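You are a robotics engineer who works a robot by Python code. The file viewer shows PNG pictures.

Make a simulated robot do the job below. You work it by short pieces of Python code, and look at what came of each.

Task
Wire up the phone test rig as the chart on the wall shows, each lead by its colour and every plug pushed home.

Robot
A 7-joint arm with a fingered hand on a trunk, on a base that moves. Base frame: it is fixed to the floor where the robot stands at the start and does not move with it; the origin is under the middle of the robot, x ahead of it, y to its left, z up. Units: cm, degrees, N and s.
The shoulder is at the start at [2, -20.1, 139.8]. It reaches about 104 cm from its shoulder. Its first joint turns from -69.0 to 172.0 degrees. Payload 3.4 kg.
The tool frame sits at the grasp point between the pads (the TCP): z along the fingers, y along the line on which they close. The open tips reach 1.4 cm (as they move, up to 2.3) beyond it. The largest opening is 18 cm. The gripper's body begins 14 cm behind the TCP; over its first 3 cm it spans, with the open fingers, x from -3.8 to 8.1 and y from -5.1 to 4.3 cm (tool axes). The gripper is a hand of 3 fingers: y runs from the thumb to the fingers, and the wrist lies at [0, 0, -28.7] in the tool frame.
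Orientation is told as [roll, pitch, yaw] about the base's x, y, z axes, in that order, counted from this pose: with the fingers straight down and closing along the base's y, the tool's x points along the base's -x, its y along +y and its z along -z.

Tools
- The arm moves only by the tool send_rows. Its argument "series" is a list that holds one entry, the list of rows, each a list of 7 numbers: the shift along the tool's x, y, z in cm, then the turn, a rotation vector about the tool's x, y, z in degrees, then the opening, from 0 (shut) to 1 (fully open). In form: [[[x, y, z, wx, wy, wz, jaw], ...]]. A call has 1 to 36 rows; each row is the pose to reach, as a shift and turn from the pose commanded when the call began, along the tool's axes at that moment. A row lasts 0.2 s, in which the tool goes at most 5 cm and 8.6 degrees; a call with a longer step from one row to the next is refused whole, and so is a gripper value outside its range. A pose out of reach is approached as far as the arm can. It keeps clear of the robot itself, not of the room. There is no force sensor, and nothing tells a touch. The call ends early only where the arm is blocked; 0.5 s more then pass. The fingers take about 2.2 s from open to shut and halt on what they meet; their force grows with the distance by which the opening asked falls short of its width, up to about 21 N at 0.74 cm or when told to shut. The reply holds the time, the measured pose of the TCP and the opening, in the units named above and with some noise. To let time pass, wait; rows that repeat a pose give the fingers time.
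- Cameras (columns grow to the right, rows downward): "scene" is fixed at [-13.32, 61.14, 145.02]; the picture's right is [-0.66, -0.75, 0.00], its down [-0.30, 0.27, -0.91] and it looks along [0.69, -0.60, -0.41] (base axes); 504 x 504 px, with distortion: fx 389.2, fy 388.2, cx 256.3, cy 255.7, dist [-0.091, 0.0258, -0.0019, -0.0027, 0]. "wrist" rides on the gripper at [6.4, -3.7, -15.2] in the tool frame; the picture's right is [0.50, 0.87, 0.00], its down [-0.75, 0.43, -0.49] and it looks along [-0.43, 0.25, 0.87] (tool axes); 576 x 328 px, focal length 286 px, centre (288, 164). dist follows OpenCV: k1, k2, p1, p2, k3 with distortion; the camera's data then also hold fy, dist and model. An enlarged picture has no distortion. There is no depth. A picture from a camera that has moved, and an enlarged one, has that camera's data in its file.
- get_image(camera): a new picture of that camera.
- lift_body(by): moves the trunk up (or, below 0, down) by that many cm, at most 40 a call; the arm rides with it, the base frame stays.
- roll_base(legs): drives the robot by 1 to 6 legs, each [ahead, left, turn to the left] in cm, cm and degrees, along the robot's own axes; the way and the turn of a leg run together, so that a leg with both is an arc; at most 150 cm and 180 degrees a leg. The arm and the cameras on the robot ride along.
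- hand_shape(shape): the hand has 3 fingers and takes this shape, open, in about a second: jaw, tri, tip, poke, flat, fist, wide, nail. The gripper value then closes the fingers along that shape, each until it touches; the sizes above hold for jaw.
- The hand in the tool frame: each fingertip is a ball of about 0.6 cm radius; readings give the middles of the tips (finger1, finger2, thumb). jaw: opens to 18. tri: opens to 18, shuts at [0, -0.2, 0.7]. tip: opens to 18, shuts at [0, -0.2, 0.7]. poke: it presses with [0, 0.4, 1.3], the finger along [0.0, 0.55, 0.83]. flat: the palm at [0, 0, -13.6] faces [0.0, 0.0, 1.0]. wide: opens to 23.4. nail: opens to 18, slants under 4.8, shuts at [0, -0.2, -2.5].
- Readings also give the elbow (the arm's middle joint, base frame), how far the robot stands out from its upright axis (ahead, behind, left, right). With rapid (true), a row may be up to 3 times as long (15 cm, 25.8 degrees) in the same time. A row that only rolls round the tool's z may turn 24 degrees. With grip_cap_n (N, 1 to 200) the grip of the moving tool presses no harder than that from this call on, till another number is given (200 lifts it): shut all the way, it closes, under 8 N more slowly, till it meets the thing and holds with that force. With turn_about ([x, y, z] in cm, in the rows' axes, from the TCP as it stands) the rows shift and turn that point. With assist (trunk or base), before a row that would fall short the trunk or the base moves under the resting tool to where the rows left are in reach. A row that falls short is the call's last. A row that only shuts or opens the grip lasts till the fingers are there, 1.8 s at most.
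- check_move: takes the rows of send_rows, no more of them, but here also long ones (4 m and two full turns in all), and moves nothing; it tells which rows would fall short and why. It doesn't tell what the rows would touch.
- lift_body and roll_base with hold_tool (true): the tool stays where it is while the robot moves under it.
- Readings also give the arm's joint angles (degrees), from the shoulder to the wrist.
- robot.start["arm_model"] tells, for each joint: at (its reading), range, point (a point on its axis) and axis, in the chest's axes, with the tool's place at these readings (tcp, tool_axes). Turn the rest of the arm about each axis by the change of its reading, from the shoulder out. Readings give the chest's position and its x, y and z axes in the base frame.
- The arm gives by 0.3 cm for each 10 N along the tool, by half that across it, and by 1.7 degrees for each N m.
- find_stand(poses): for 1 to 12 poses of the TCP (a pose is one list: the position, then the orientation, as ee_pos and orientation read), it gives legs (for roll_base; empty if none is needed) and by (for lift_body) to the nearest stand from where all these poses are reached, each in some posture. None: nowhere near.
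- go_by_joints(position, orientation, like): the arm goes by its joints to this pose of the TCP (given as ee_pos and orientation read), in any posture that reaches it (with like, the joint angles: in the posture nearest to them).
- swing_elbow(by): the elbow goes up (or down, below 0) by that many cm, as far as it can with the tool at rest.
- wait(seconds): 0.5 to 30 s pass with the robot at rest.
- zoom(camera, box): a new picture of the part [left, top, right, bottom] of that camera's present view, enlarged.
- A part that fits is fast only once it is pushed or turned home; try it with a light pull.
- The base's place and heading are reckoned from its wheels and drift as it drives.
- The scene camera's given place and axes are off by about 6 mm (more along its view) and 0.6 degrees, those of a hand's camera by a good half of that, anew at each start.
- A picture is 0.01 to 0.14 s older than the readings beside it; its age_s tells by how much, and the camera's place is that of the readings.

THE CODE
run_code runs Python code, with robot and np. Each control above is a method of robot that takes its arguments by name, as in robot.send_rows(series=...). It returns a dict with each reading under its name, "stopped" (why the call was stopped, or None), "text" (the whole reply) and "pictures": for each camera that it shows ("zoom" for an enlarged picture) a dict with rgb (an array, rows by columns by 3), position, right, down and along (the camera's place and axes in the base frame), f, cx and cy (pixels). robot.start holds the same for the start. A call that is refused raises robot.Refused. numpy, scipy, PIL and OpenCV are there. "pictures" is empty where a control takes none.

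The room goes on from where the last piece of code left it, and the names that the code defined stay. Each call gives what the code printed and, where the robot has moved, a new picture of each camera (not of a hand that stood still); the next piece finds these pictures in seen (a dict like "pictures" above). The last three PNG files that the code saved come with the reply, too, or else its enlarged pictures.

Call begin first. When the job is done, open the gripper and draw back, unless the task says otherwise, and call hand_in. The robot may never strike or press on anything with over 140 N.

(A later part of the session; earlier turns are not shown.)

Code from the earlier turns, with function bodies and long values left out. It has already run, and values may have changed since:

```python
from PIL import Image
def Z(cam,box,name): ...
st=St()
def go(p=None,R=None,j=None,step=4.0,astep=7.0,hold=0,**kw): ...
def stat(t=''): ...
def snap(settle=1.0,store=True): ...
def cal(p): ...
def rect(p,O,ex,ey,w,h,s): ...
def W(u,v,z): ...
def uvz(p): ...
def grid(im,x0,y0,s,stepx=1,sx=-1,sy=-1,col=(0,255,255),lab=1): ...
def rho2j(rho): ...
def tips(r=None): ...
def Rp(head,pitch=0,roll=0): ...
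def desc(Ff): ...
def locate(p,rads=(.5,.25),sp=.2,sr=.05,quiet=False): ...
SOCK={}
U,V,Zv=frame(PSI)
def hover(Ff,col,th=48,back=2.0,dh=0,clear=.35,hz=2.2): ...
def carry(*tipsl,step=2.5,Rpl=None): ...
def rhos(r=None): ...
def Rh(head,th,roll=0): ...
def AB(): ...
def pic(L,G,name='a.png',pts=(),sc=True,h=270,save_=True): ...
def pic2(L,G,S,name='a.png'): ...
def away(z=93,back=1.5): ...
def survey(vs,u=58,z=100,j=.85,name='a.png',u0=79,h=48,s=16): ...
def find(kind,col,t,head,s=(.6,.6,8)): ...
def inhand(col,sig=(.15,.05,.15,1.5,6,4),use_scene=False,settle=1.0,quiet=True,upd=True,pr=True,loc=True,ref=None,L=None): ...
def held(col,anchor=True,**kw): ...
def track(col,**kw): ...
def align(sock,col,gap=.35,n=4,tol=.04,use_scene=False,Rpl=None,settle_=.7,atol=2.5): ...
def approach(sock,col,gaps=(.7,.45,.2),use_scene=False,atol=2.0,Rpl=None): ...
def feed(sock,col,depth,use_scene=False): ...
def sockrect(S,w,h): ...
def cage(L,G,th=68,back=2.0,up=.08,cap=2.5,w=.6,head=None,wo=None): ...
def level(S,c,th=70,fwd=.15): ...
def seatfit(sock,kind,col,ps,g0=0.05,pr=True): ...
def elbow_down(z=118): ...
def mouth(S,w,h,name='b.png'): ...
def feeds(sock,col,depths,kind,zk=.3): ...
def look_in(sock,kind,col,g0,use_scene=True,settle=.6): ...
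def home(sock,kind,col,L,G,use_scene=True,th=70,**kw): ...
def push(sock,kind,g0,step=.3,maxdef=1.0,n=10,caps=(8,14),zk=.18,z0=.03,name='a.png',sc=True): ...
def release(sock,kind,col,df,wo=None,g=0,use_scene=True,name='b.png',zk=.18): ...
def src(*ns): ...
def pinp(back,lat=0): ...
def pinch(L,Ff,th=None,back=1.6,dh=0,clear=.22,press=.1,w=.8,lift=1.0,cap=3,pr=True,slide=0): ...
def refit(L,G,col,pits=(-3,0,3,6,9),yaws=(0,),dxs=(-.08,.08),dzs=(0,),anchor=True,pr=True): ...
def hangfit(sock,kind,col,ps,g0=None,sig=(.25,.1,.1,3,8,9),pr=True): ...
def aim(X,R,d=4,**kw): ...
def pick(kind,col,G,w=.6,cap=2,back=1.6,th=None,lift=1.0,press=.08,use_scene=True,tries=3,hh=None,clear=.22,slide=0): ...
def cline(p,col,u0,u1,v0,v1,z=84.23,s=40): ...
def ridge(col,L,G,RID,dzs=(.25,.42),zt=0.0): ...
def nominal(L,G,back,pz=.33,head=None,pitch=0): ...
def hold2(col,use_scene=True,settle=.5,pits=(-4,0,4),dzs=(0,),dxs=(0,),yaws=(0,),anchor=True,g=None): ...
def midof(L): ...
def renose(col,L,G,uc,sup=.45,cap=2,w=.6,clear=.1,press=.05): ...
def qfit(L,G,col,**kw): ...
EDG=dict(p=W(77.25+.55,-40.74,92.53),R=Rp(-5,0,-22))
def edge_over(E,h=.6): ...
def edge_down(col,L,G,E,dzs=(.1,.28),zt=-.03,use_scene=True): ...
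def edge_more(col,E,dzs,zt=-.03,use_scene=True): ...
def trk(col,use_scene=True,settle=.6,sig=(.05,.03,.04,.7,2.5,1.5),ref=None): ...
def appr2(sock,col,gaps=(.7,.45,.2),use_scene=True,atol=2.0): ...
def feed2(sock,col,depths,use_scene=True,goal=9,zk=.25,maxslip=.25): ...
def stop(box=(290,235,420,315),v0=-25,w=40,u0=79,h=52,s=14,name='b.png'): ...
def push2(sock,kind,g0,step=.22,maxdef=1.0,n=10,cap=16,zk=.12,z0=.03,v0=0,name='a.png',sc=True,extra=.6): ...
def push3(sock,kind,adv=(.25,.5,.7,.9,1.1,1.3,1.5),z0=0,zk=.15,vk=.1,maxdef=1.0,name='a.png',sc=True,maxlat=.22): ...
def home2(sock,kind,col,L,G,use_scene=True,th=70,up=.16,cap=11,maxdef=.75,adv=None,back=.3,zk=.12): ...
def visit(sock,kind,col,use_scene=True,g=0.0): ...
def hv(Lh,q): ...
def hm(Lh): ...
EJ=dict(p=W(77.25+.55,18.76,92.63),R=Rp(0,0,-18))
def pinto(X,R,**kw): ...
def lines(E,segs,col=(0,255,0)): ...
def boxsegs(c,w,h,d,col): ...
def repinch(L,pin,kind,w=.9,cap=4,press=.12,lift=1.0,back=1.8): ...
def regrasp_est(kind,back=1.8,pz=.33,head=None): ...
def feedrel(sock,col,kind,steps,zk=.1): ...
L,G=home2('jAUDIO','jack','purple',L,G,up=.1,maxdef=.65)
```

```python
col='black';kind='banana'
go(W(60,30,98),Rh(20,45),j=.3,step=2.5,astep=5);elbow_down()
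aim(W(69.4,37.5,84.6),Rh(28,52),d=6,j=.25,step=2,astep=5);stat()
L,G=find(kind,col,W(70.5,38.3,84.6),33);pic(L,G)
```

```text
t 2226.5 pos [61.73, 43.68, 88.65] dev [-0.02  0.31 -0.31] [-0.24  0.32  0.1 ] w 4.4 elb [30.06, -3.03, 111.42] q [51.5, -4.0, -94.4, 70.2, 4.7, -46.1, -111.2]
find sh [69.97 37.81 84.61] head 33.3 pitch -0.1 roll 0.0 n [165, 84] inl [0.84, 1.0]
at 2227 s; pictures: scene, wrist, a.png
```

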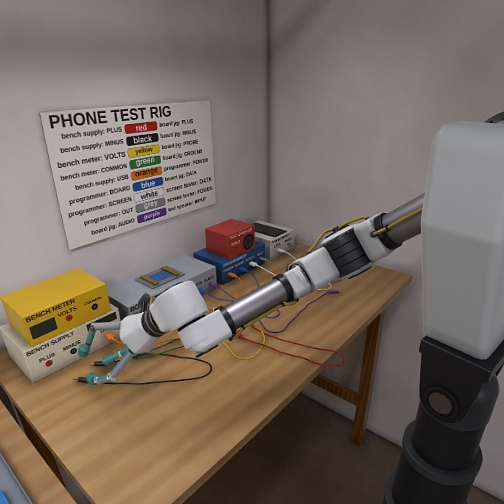

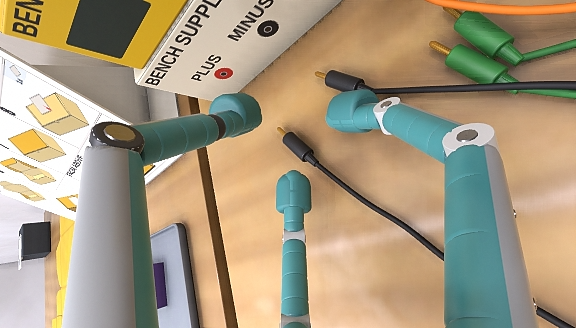

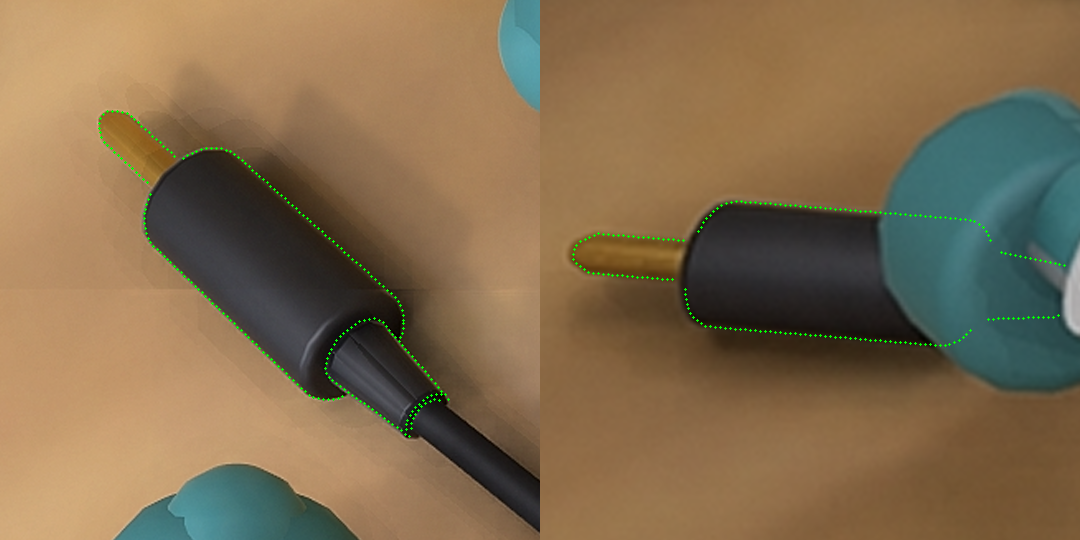

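```python
print(EJ, EDG)
L,G=pick(kind,col,G,back=1.7,w=.8,cap=2,tries=3,press=.12);G=qfit(L,G,col,pits=(0,-3),dzs=(0,.1));print(desc(G));pic(L,G);stat()
```

```text
{'p': array([74.22, 29.93, 92.63]), 'R': array([[ 0.99, -0.14, -0.05],
       [ 0.15,  0.94,  0.31],
       [ 0.  , -0.31,  0.95]])} {'p': array([ 82.92, -28.93,  92.53]), 'R': array([[ 1.  , -0.06, -0.02],
       [ 0.06,  0.93,  0.37],
       [ 0.  , -0.37,  0.93]])}
hover sh [69.96 37.8  84.61] head 33.2 pitch -0.2 roll -0.0 n [184] inl [0.94] sd [0.02 0.01 0.02 0.01 0.26 0.15]
 shut t 2238.8 z [84.67 84.79 86.22] [1.18 1.16 1.28] 1.61 dev [-0.15  0.24 -0.28]
hand sh [69.98 37.81 85.59] head 35.9 pitch -2.6 roll -0.0 n [105, 40] inl [0.8, 0.78] tip [71.17 38.67 85.52] pinch [-1.73 -0.05  0.2 ] dtip [ 0.04  0.18 -0.04] drot [0.  2.4 2.8]
pin [-1.74 -0.11  0.34]
sh [69.95 37.86 85.46] head 35.8 pitch -2.4 roll -0.0 n [116, 35] inl [0.85, 0.8] sd [0.02 0.01 0.01 0.01 0.37 0.21]
 t 2241.3 pos [62.32, 46.16, 86.63] dev [-0.04  0.1  -0.25] [-0.02  0.01 -0.02] w 1.61 elb [28.82, -1.55, 110.07] q [48.2, -6.5, -94.2, 59.7, -5.4, -32.8, -108.2]
at 2244 s; pictures: scene, wrist, a.png
```

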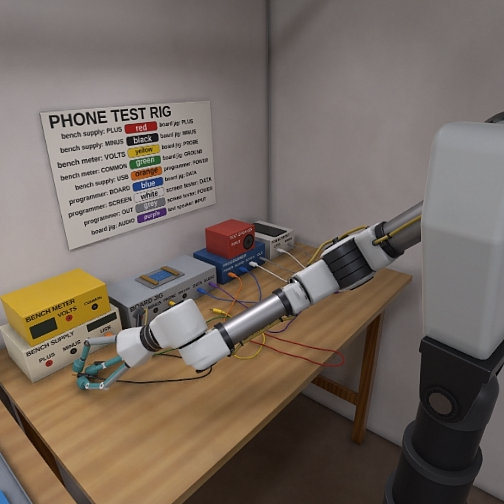

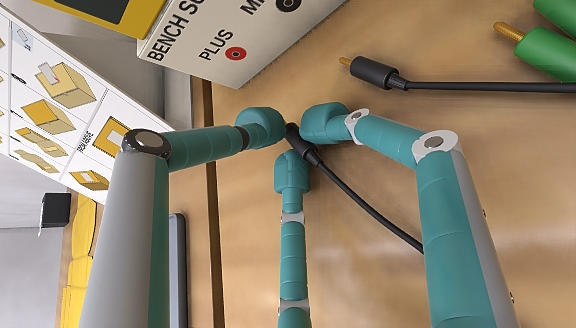

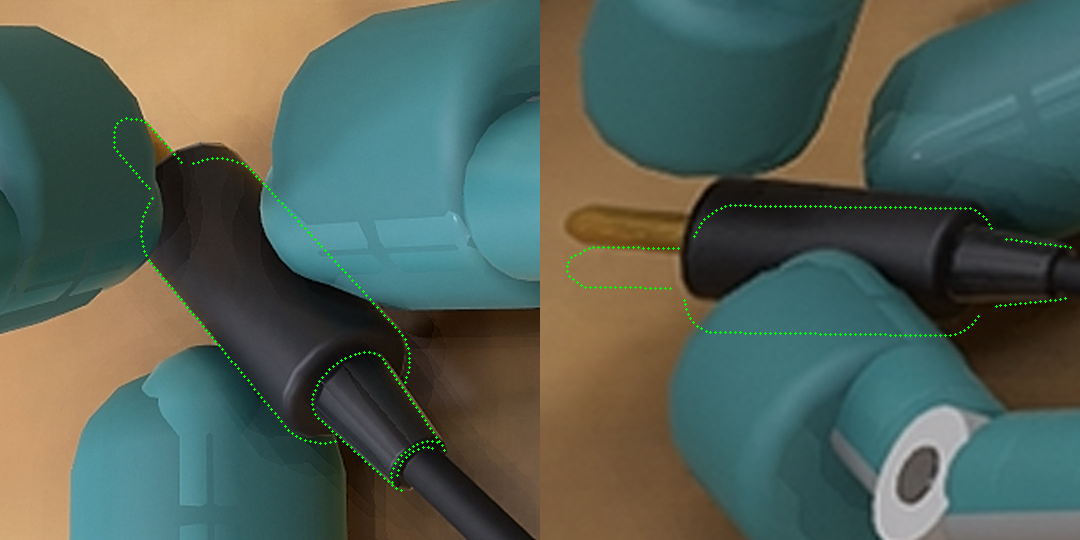

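```python
G=refit(L,G,col,pits=(0,3,6),yaws=(-3,0),dxs=(0,),dzs=(-.25,-.1));pic(L,G)
```

```text
224 sh [70.02 37.76 85.74] head 33.6 pitch 2.4 roll -0.0 n [120, 71] inl [0.72, 0.97]
224 sh [70.02 37.76 85.74] head 33.7 pitch 2.5 roll -0.0 n [114, 72] inl [0.74, 0.97]
222 sh [70.02 37.76 85.74] head 33.6 pitch 2.4 roll -0.0 n [121, 71] inl [0.7, 0.97]
222 sh [70.02 37.76 85.74] head 33.6 pitch 2.5 roll -0.0 n [122, 71] inl [0.69, 0.97]
199 sh [70.03 37.77 85.74] head 33.8 pitch 2.1 roll -0.0 n [97, 67] inl [0.77, 0.93]
pin [-1.71 -0.06  0.2 ]
at 2244 s; pictures: a.png
```

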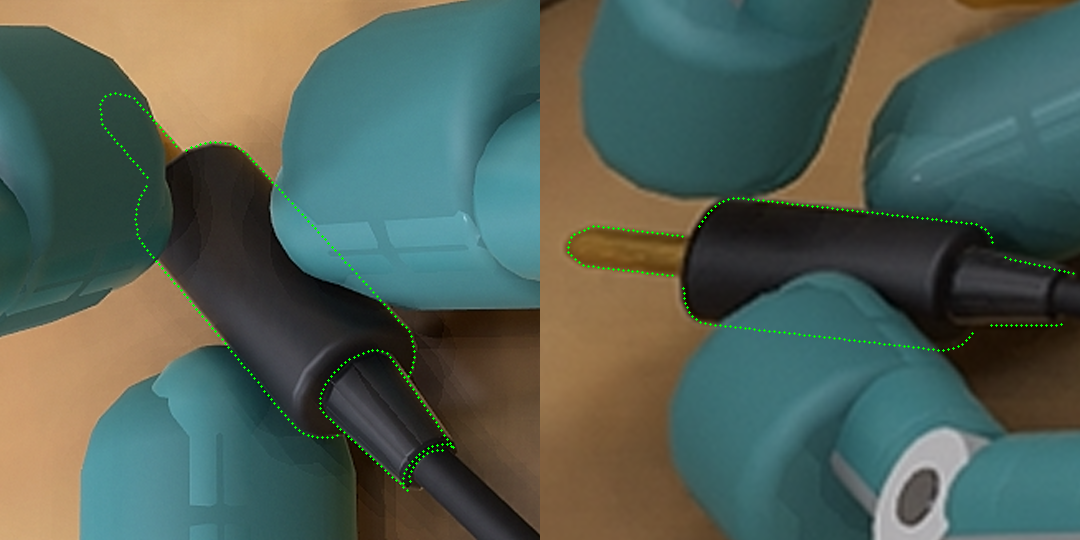

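```python
E=EJ
carry(W(69,35,89),step=1.2,Rpl=Rp(28));carry(W(70,27,94),step=1.2,Rpl=Rp(12,0,-8));tg=edge_over(E,.8);print(uvz(tg))
carry(tg+W(-6,0,1.2),step=1.2,Rpl=E['R']);L,G=hold2(col,pits=(0,5,10),dzs=(0,.1));pic(L,G);stat()
```

```text
[80.98 18.76 93.43]
pin [-1.68 -0.05  0.2 ]
   sh [73.47 19.01 94.53] head 2.2 pitch 7.8 roll -17.9 n [115, 14] inl [0.97, 0.93] tip [74.93 19.07 94.73] [1.22 1.16 1.28]
 t 2253.1 pos [68.01, 29.47, 95.19] dev [ 0.01  0.19 -0.37] [0.15 0.23 0.15] w 1.61 elb [31.46, -2.48, 112.76] q [53.5, -5.0, -90.9, 71.3, -3.2, -80.0, -107.7]
at 2256 s; pictures: scene, wrist, a.png
```

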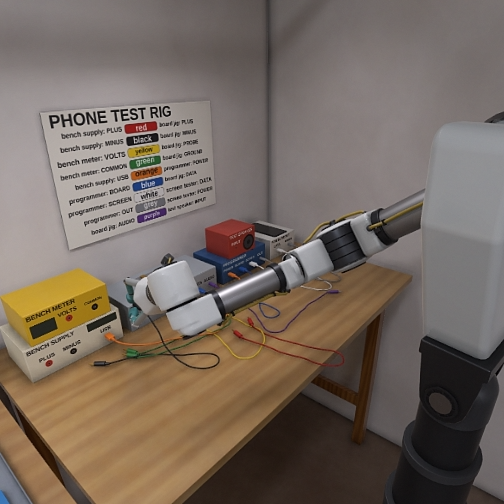

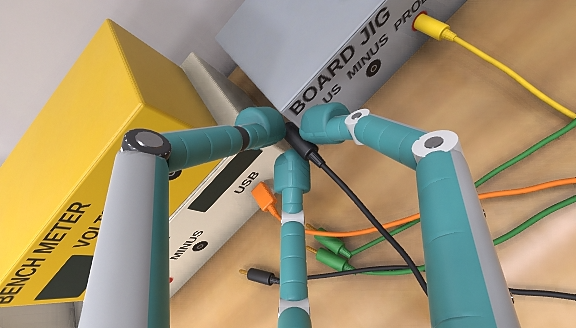

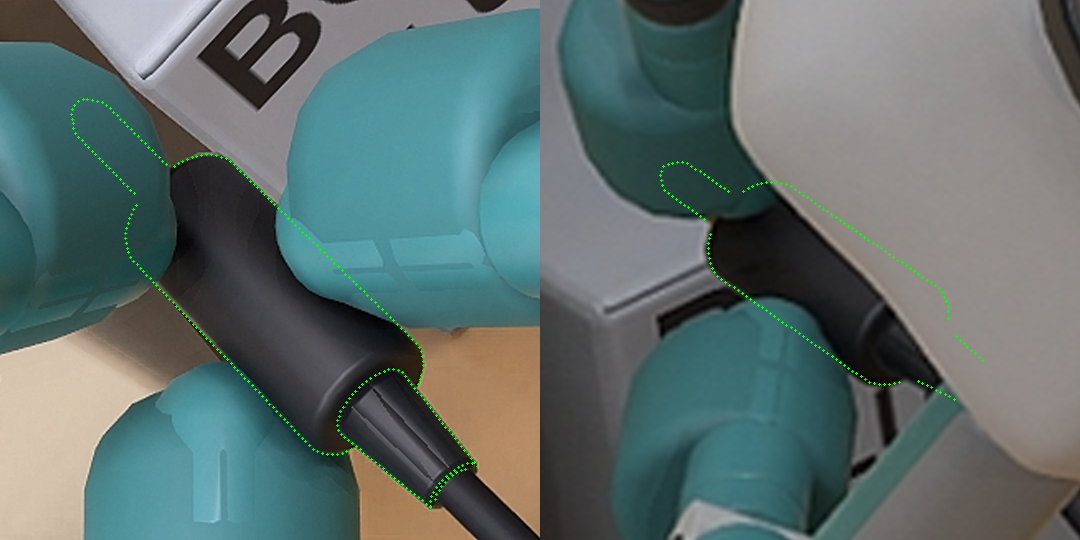

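```python
def toedge(col,G,E,h=.9,**kw):
    e=G['t']+G['R'][:,0]*G['pin'][0]-E['p'];go(st.p-e+[0,0,h+.4],step=1);go(st.p-[0,0,.4],step=.5)
    return hold2(col,pits=(0,3),**kw)
L,G=toedge(col,G,E);L,G=edge_down(col,L,G,E,dzs=(.15,.35,.55,.7),zt=-.04)
```

```text
pin [-1.65 -0.04  0.17]
   sh [79.45 18.92 93.87] head 3.0 pitch 9.3 roll -18.1 n [109, 8] inl [0.93, 1.0] tip [80.9  18.99 94.11] [1.22 1.16 1.28]
pin [-1.75  0.    0.12]
   sh [79.48 18.7  92.63] head 0.5 pitch -0.1 roll -17.8 n [97, 12] inl [0.87, 0.83] tip [80.95 18.71 92.63] [1.15 1.18 1.28]
   off [-0.07 -0.08  0.  ]
pin [-1.74  0.03 -0.04]
   sh [79.46 18.66 92.65] head 0.6 pitch 0.5 roll -17.8 n [96, 12] inl [0.88, 1.0] tip [80.93 18.67 92.66] [1.15 1.18 1.28]
   off [-0.09 -0.12  0.  ]
at 2280 s; pictures: scene, wrist, a.png
```

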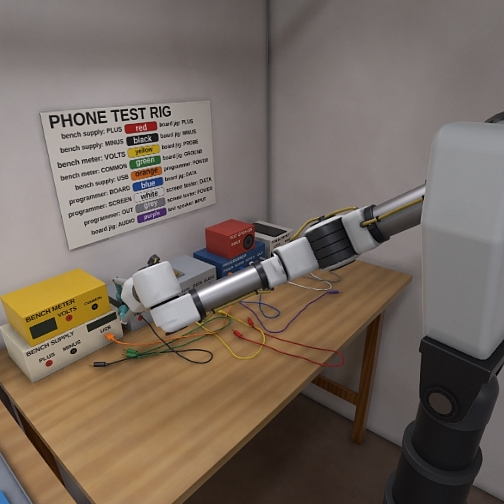

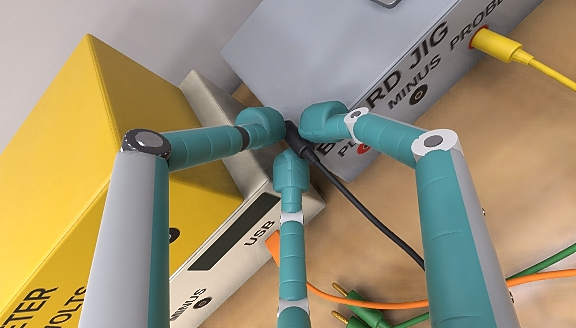

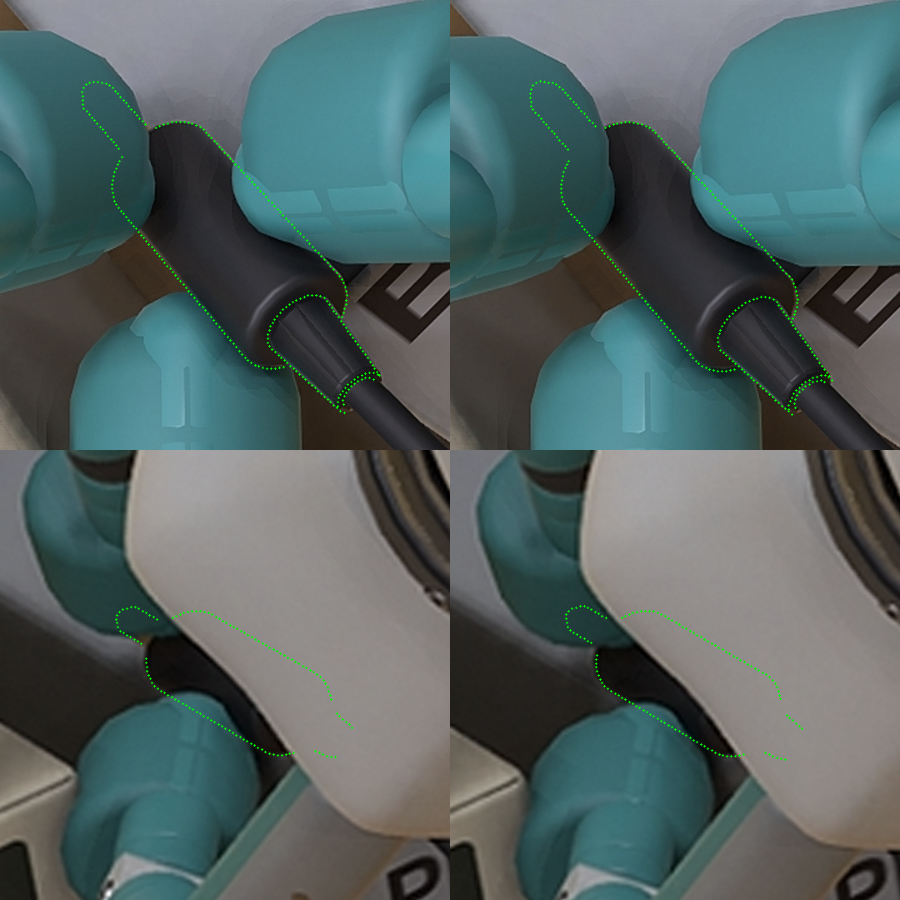

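```python
sock='jMINUS';S=SOCK[sock]
def offedge(col,cap=7,**kw):
    go(grip_cap_n=cap,hold=2);go(st.p+[0,0,1.2],step=.5,hold=1);L,G=hold2(col,pits=(0,4),dzs=(0,.1),**kw);go(st.p+W(-8,0,.3),step=1.5);return L,G
L,G=offedge(col)
carry(W(72.5,13,91),S-4.5*U,step=1.2);L,G=hold2(col,pits=(-4,0,4),dzs=(0,.1));pic(L,G);stat()
```

```text
pin [-1.72 -0.01  0.02]
   sh [79.47 18.66 93.72] head 1.0 pitch -1.1 roll -17.8 n [85, 8] inl [0.92, 0.88] tip [80.94 18.69 93.69] [1.11 1.09 0.79]
pin [-1.76 -0.    0.07]
   sh [71.27 10.91 86.87] head 0.0 pitch -2.7 roll -0.1 n [85, 24] inl [0.85, 1.0] tip [72.74 10.91 86.8 ] [1.11 1.13 0.66]
 t 2290.1 pos [67.01, 20.89, 87.62] dev [ 0.05  0.12 -0.24] [-0.15  0.16  0.21] w 1.36 elb [27.53, -14.14, 108.08] q [44.2, 11.9, -86.5, 81.8, -10.8, -64.1, -93.9]
at 2290 s; pictures: scene, wrist, a.png
```

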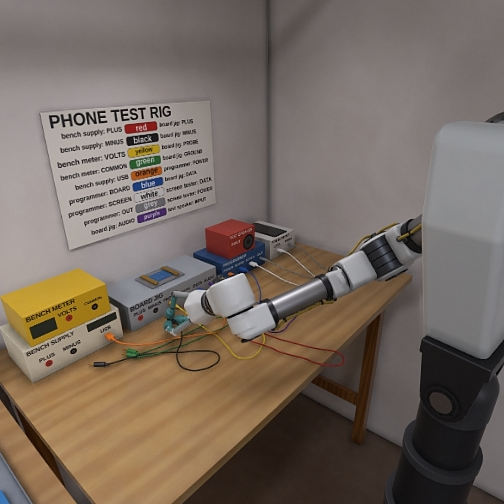

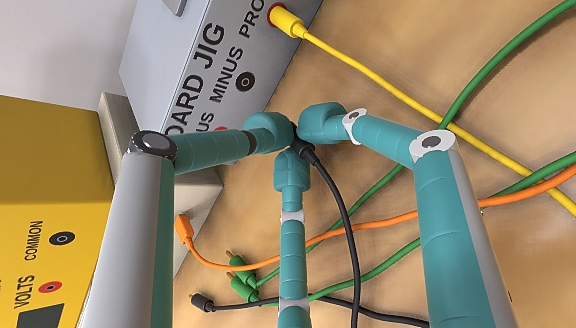

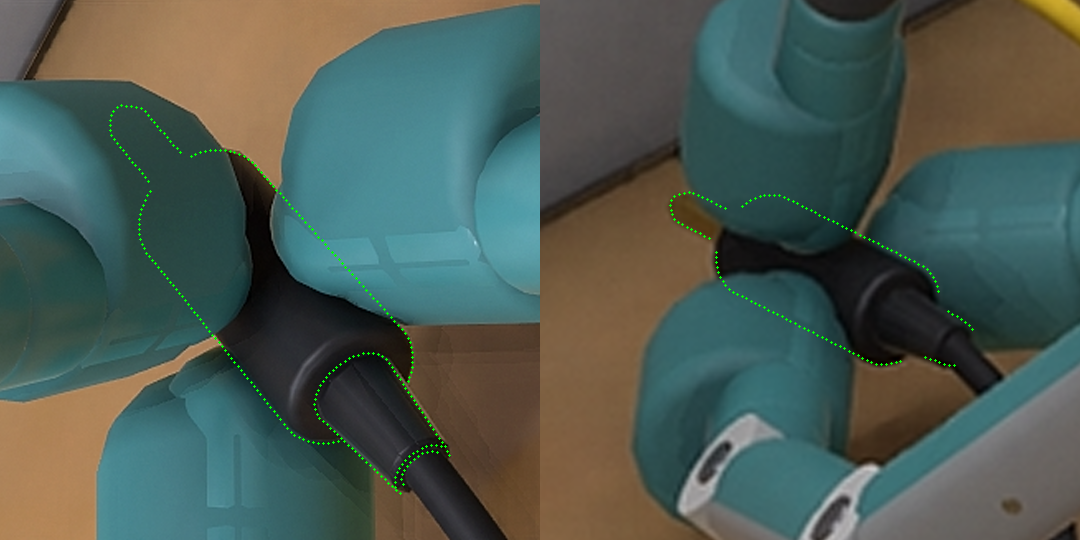

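```python
L,G=appr2(sock,col);pic(L,G,'c.png',pts=[S]);st.ref=dict(st.g)
L,G,give=feed2(sock,col,[.25,.55],zk=.1,maxslip=.22)
```

```text
appr [-0.73 -0.   -0.08] dtip [-0.01  0.02  0.04] drot [ 0.  -1.4  0.3] [89, 13] [0.84, 1.0]
 appr [-0.41 -0.01  0.04] dtip [ 0.02 -0.01  0.08] drot [ 0.  -1.  -0.7] [91, 12] [0.88, 1.0]
 appr [-0.21 -0.   -0.06] dtip [0.01 0.01 0.01] drot [ 0.  -0.  -0.2] [85, 12] [0.88, 1.0]
 feed 0.25 hand [0.23 0.03 0.01] tip [0.25 0.02 0.05] give 0.02 pin [-1.81 -0.02 -0.  ] ead -0.5 pitch 1.7 roll 0.1 n [84, 12] inl [0.8, 1.0] [1.1  1.15 0.76]
 feed 0.55 hand [ 0.42 -0.    0.01] tip [0.41 0.05 0.  ] give 0.13 pin [-1.8  -0.    0.03] ead 0.7 pitch 1.5 roll 0.1 n [85, 12] inl [0.84, 0.92] [1.1  1.19 0.55]
at 2300 s; pictures: scene, wrist, c.png, a.png
```

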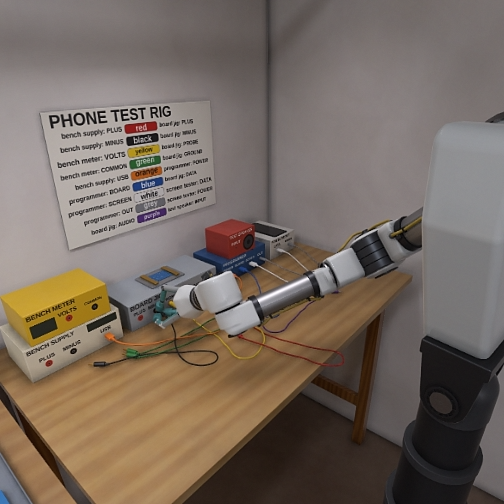

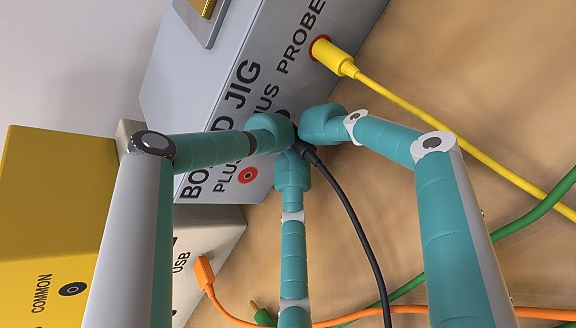

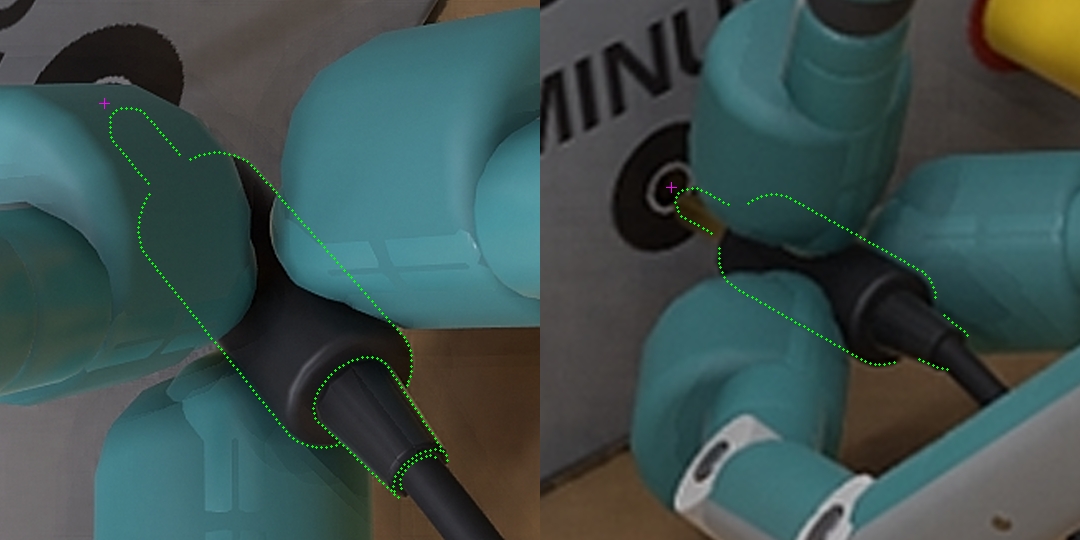

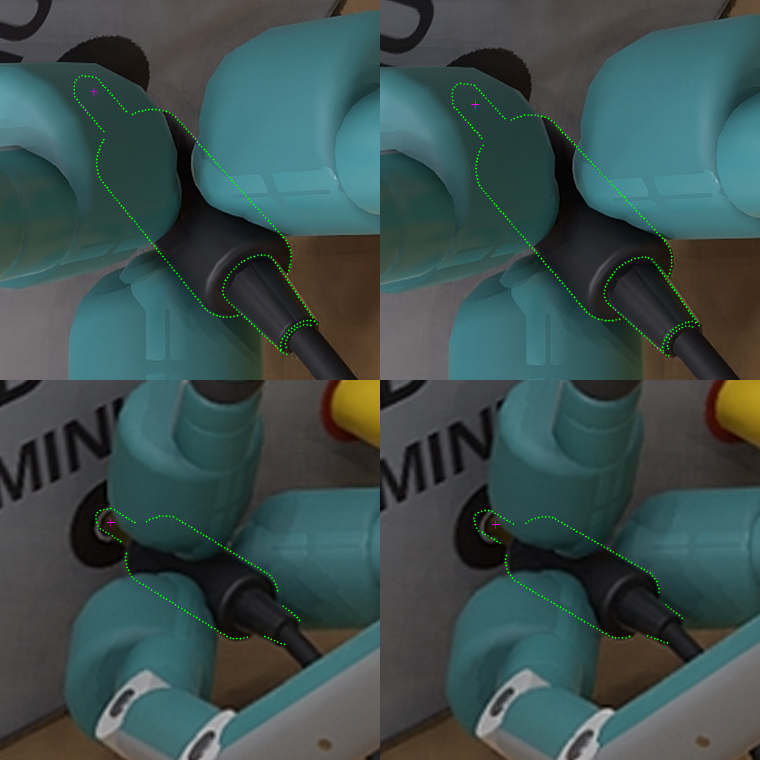

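```python
L,G,give=feed2(sock,col,[.85,1.15,1.45],zk=.1,maxslip=.2,goal=1.0)
```

```text
feed 0.85 hand [ 0.79  0.05 -0.02] tip [ 0.77  0.06 -0.05] give 0.06 pin [-1.79 -0.04  0.05] ead -0.1 pitch 0.5 roll 0.1 n [89, 11] inl [0.85, 1.0] [1.1  1.08 0.64]
 feed 1.15 hand [ 0.97  0.09 -0.  ] tip [ 0.9   0.05 -0.01] give 0.18 pin [-1.73 -0.01  0.05] ead -0.7 pitch 1.6 roll 0.1 n [81, 11] inl [0.81, 1.0] [1.1  1.11 0.66]
 feed 1.45 hand [1.12 0.1  0.03] tip [0.96 0.04 0.03] give 0.33 pin [-1.64 -0.02  0.05] ead -0.7 pitch 2.0 roll 0.1 n [83, 12] inl [0.81, 1.0] [1.16 1.11 0.66]
at 2305 s; pictures: scene, wrist, a.png
```

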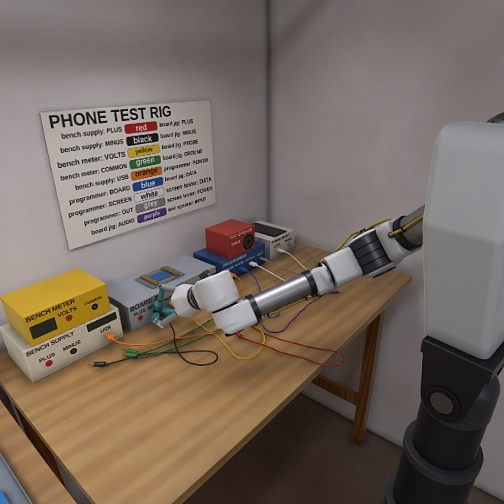

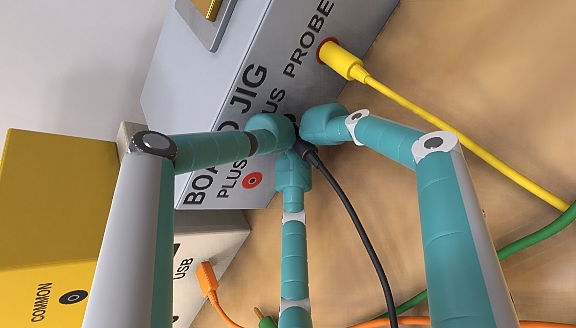

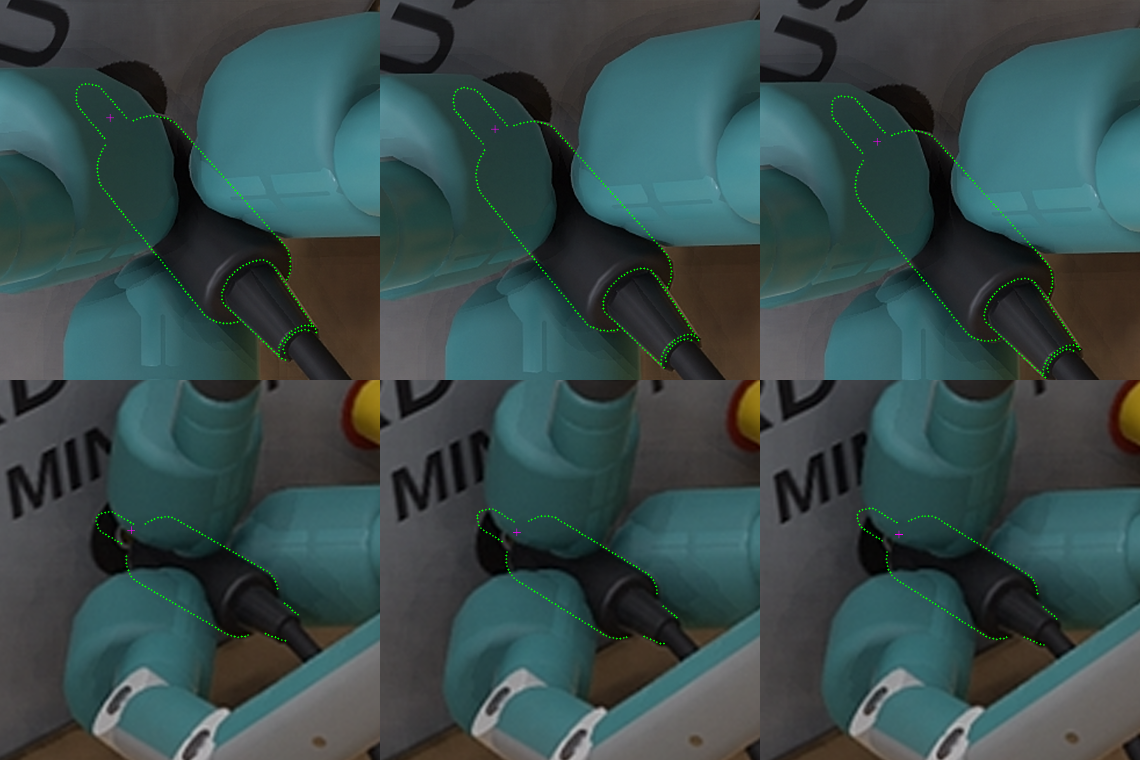

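```python
L,G=release(sock,kind,col,give,g=G['gap'],name='c.png')
```

```text
seat gap 0.522 sh [76.73 10.76 87.19] head -0.9 pitch 2.4 roll 0.0 n [126, 56] inl [0.87, 0.91] sd [0.02 0.01 0.02 0.01 0.6  0.38]
at 2309 s; pictures: scene, wrist, c.png
```

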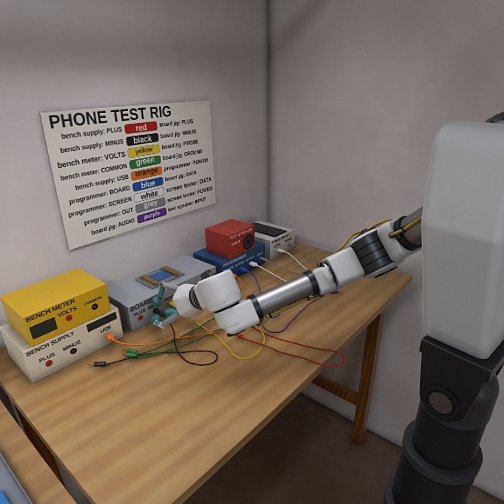

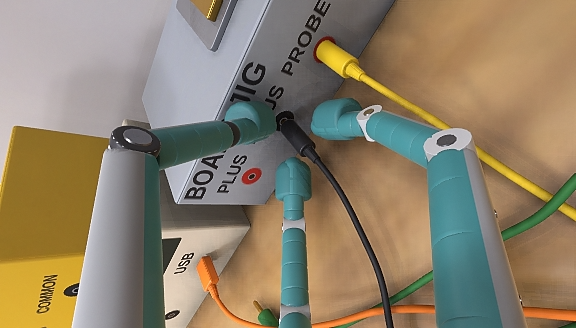

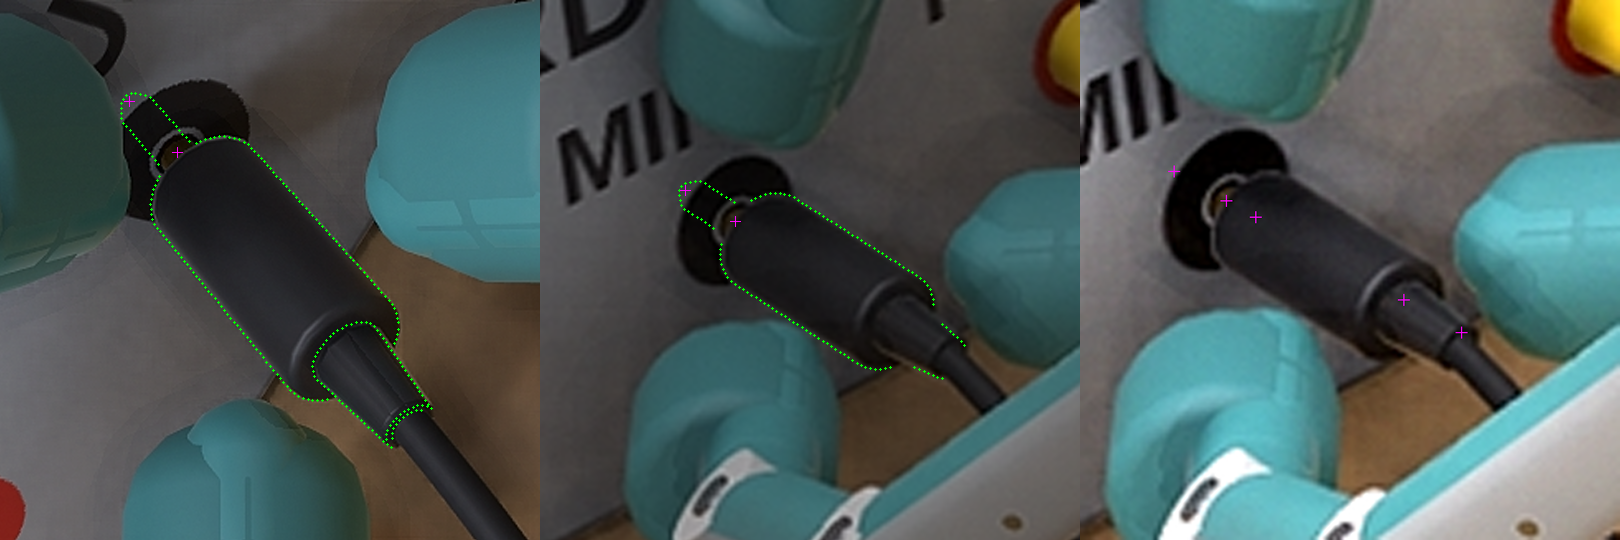

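```python
L,G=home2(sock,kind,col,L,G,up=.14)
```

```text
cage [0.84 0.99 1.15] 1.12 [[73.67, 9.99, 86.74], [73.57, 11.61, 86.64], [74.27, 10.78, 88.13]] [73.81 10.81 87.07]
 push 0.3 give [ 0.29 -0.09 -0.12] centre [-3.39  0.09  0.26] [0.75 0.85 0.47]
 push 0.55 give [ 0.45 -0.07 -0.1 ] centre [-3.29  0.1   0.27] [0.75 0.85 0.47]
 push 0.8 give [ 0.36 -0.07 -0.04] centre [-2.96  0.11  0.24] [0.75 0.85 0.47]
 push 1.05 give [ 0.47 -0.06 -0.05] centre [-2.81  0.1   0.23] [0.75 0.9  0.47]
 push 1.3 give [ 0.64 -0.05 -0.04] centre [-2.74  0.1   0.24] [0.75 0.9  0.38]
 push 1.55 give [ 0.82 -0.05 -0.07] centre [-2.67  0.12  0.28] [0.84 0.94 0.36]
seat gap -0.065 sh [77.32 10.74 87.21] head -1.0 pitch 0.8 roll 0.0 n [134, 64] inl [0.81, 0.97] sd [0.03 0.01 0.02 0.01 0.46 0.36]
at 2328 s; pictures: scene, wrist, a.png, b.png
```

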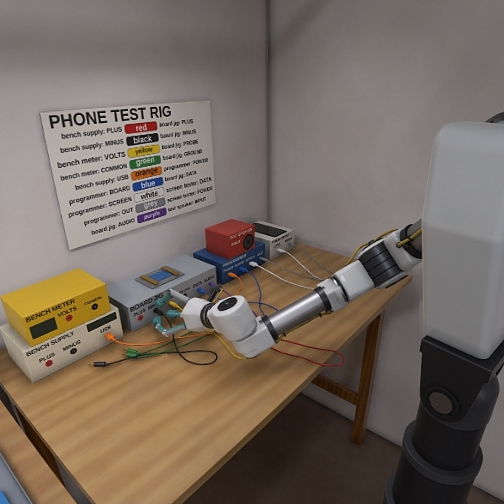

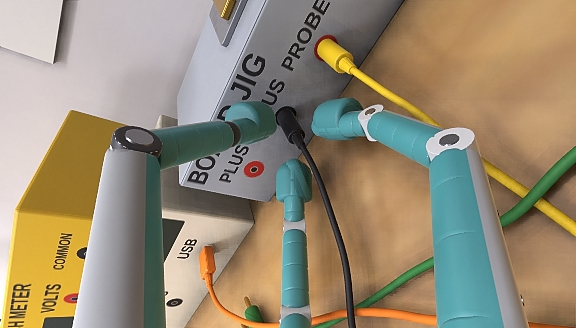

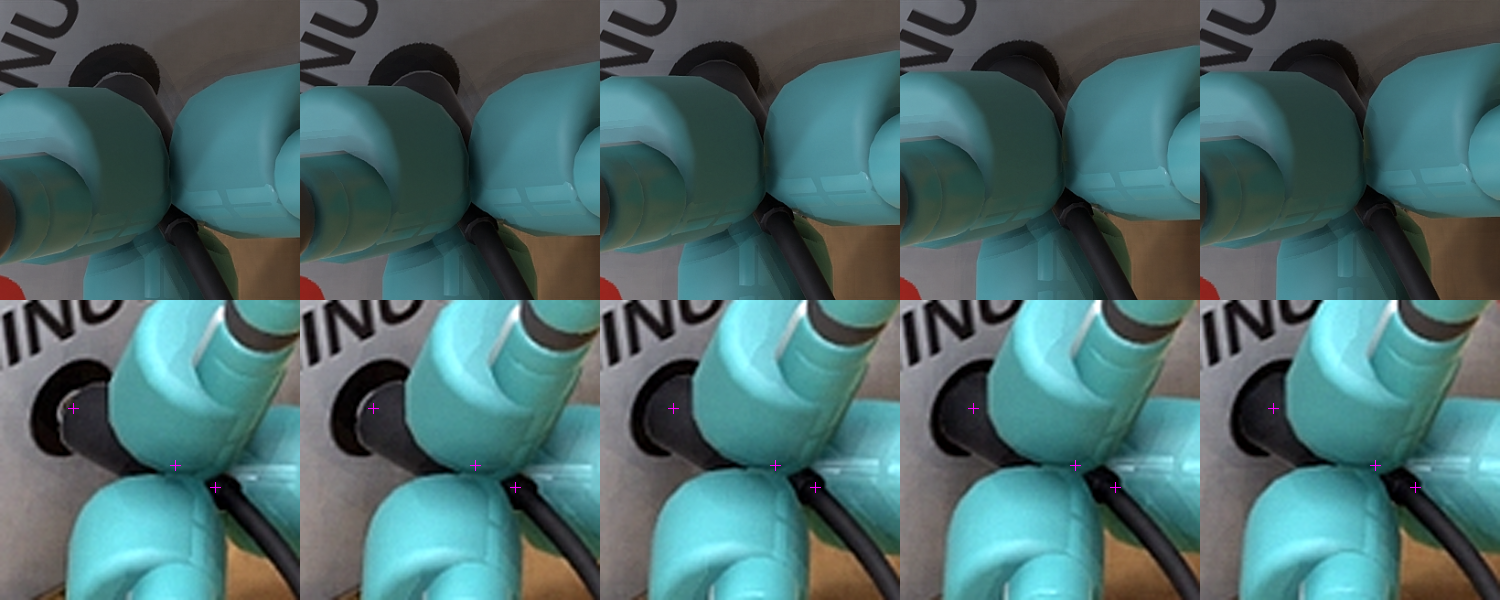

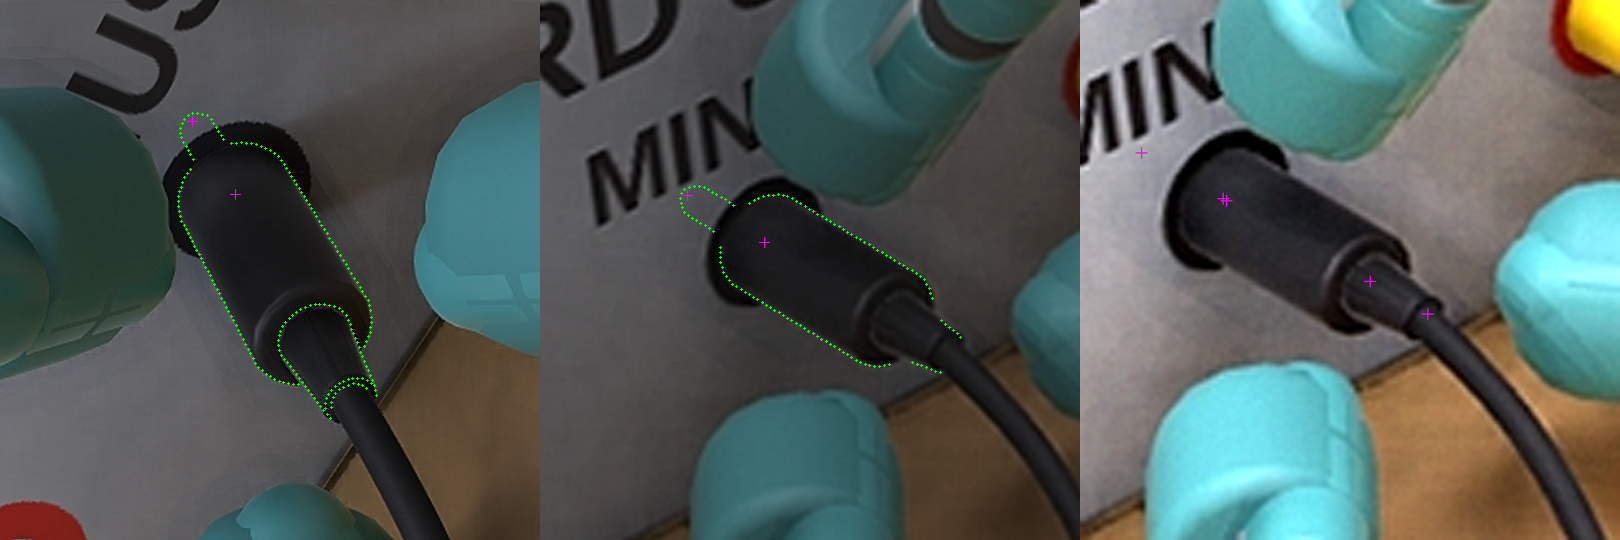

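```python
away(z=95)
def look2(u,v,head=10,th=40,d=12,w=26,h=24,s=34,name='a.png',j=.9,du=0):
    aim(W(u,v,84.6),Rh(head,th),d=d,j=j,step=2.5,astep=5);b=snap(1.0,False);q=cal(b);q=locate(q,quiet=True,sr=.04)
    u0=min(79,u+h/2+du);v0=v+w/2
    im=rect(q,W(u0,v0,84.5),-V,-U,w,h,s);Image.fromarray(grid(im.astype(np.uint8),v0,u0,s,lab=2)).save(name);return q
go(st.p+[0,0,4],step=2)
q=look2(67,27,head=15,th=35,d=15);stat();Z('scene',(60,310,240,400),'b.png')
```

```text
t 2334.2 pos [59.92, 29.53, 97.33] dev [-0.04  0.25 -0.2 ] [-0.16  0.37 -0.1 ] w 16.39 elb [33.06, -11.0, 115.44] q [56.8, 7.6, -81.4, 97.2, 26.6, -80.4, -117.6]
at 2334 s; pictures: scene, wrist, a.png, b.png
```

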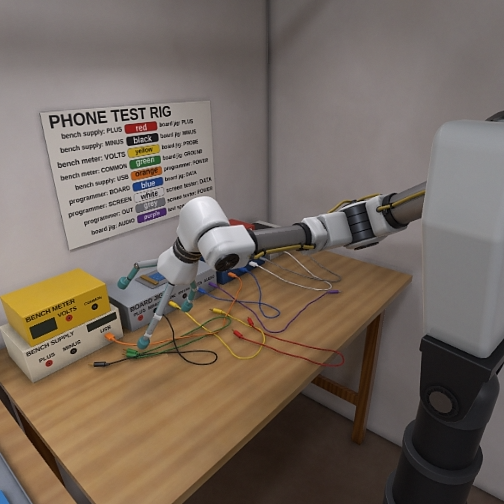

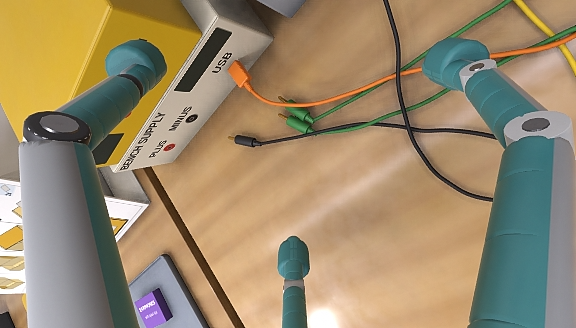

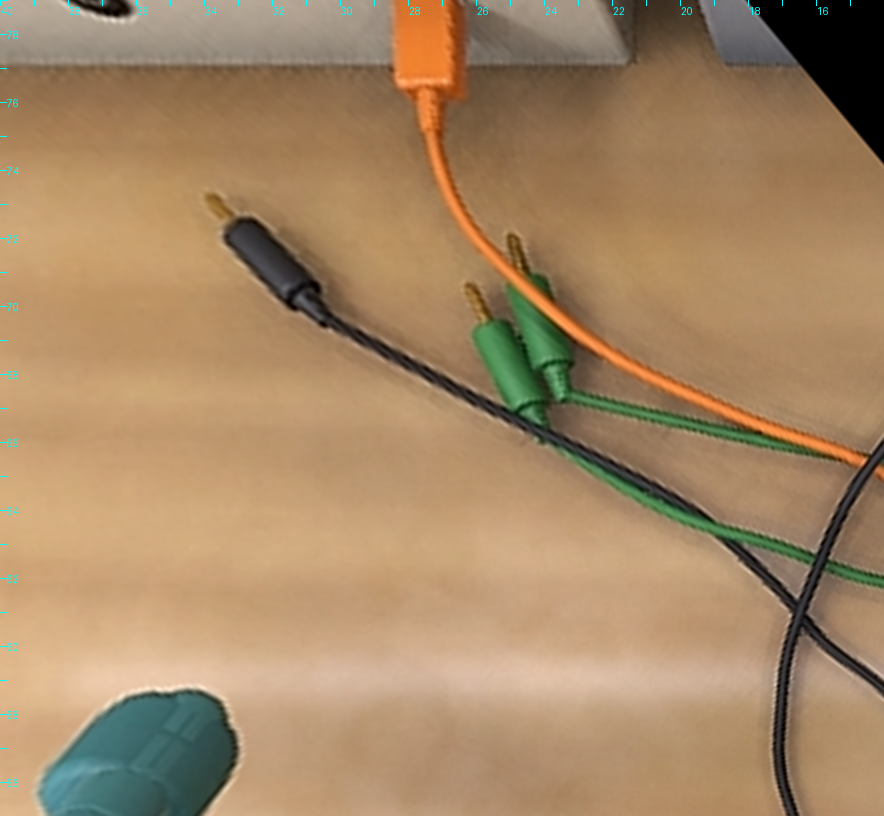

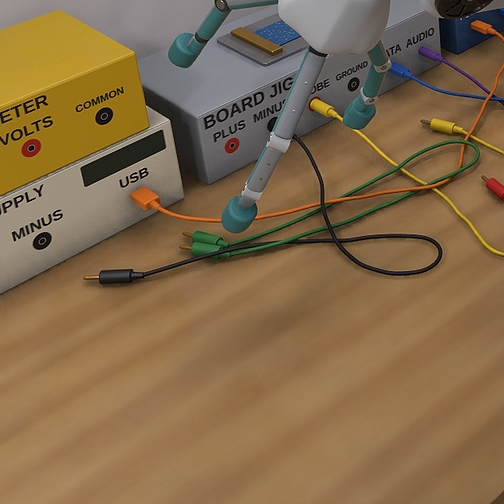

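```python
col='black'
aim(W(71,32,84.6),Rh(30,38),d=7,j=.25,step=2,astep=5)
L,G=find(kind,col,W(72.3,33.1,84.6),40)
L,G=hover(G,col,th=36,back=1.6,dh=-9);pic(L,G,sc=False);stat();print(tips())
```

```text
find sh [72.12 32.77 84.62] head 43.7 pitch 0.0 roll -0.0 n [172, 131] inl [0.9, 0.97]
hover sh [72.12 32.78 84.61] head 43.9 pitch -0.2 roll 0.0 n [217] inl [0.89] sd [0.01 0.01 0.02 0.01 0.34 0.13]
 t 2340.4 pos [65.82, 42.07, 87.87] dev [ 0.02  0.16 -0.15] [0.   0.14 0.11] w 2.28 elb [32.87, 0.64, 116.58] q [59.1, -10.0, -88.5, 57.7, 39.3, -48.8, -143.7]
[[71.88 30.5  86.83]
 [70.1  33.15 86.8 ]
 [72.76 33.   88.37]]
at 2340 s; pictures: scene, wrist, a.png
```

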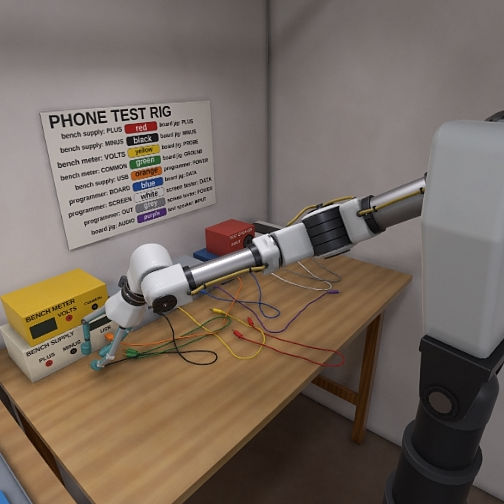

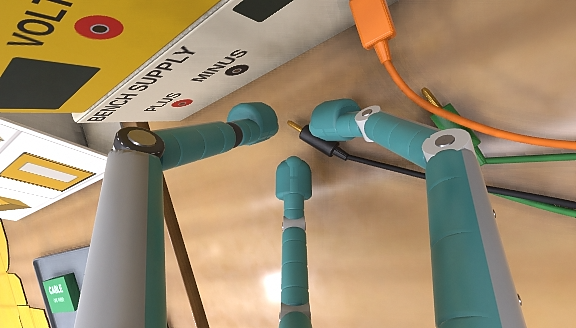

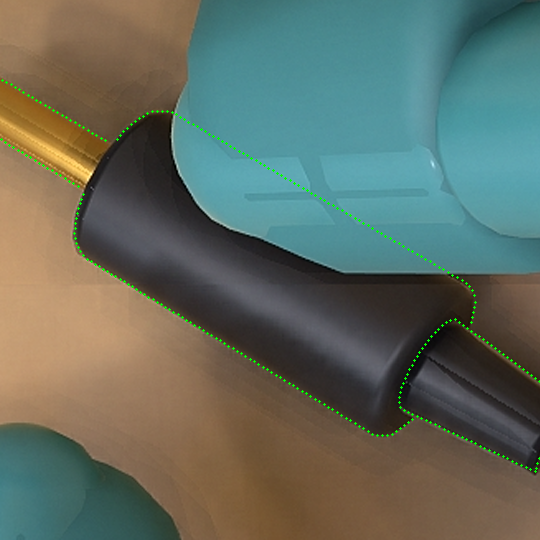

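```python
pinch(L,G,th=36,back=1.6,dh=-9,press=.05,w=.8,cap=3,lift=.3)
pinto(W(67.5,33,85.1),Rh(30,38),step=.6,astep=3);pinto(W(64.5,34.5,85.05),Rh(18,42),step=.6,astep=3,hold=1);print(rhos(),tips())
go(st.p-[0,0,.15],hold=1);go(j=rho2j(1.8),hold=2);go(st.p+[0,0,3],step=1)
aim(W(64.5,34.5,84.6),Rh(22,52),d=6,j=.25,step=2,astep=5)
L,G=find(kind,col,W(66,35.1,84.6),24,s=(.7,.7,12));pic(L,G)
```

```text
shut t 2349.0 z [84.95 84.91 85.92] [1.13 1.15 1.12] 1.7 dev [-0.06  0.23 -0.19]
[1.21 1.1  1.12] [[64.86 33.74 84.89]
 [64.13 35.8  84.88]
 [65.51 35.11 85.93]]
find sh [65.89 35.42 84.61] head 27.5 pitch -0.1 roll 0.0 n [159, 108] inl [0.84, 0.94]
at 2361 s; pictures: scene, wrist, a.png
```

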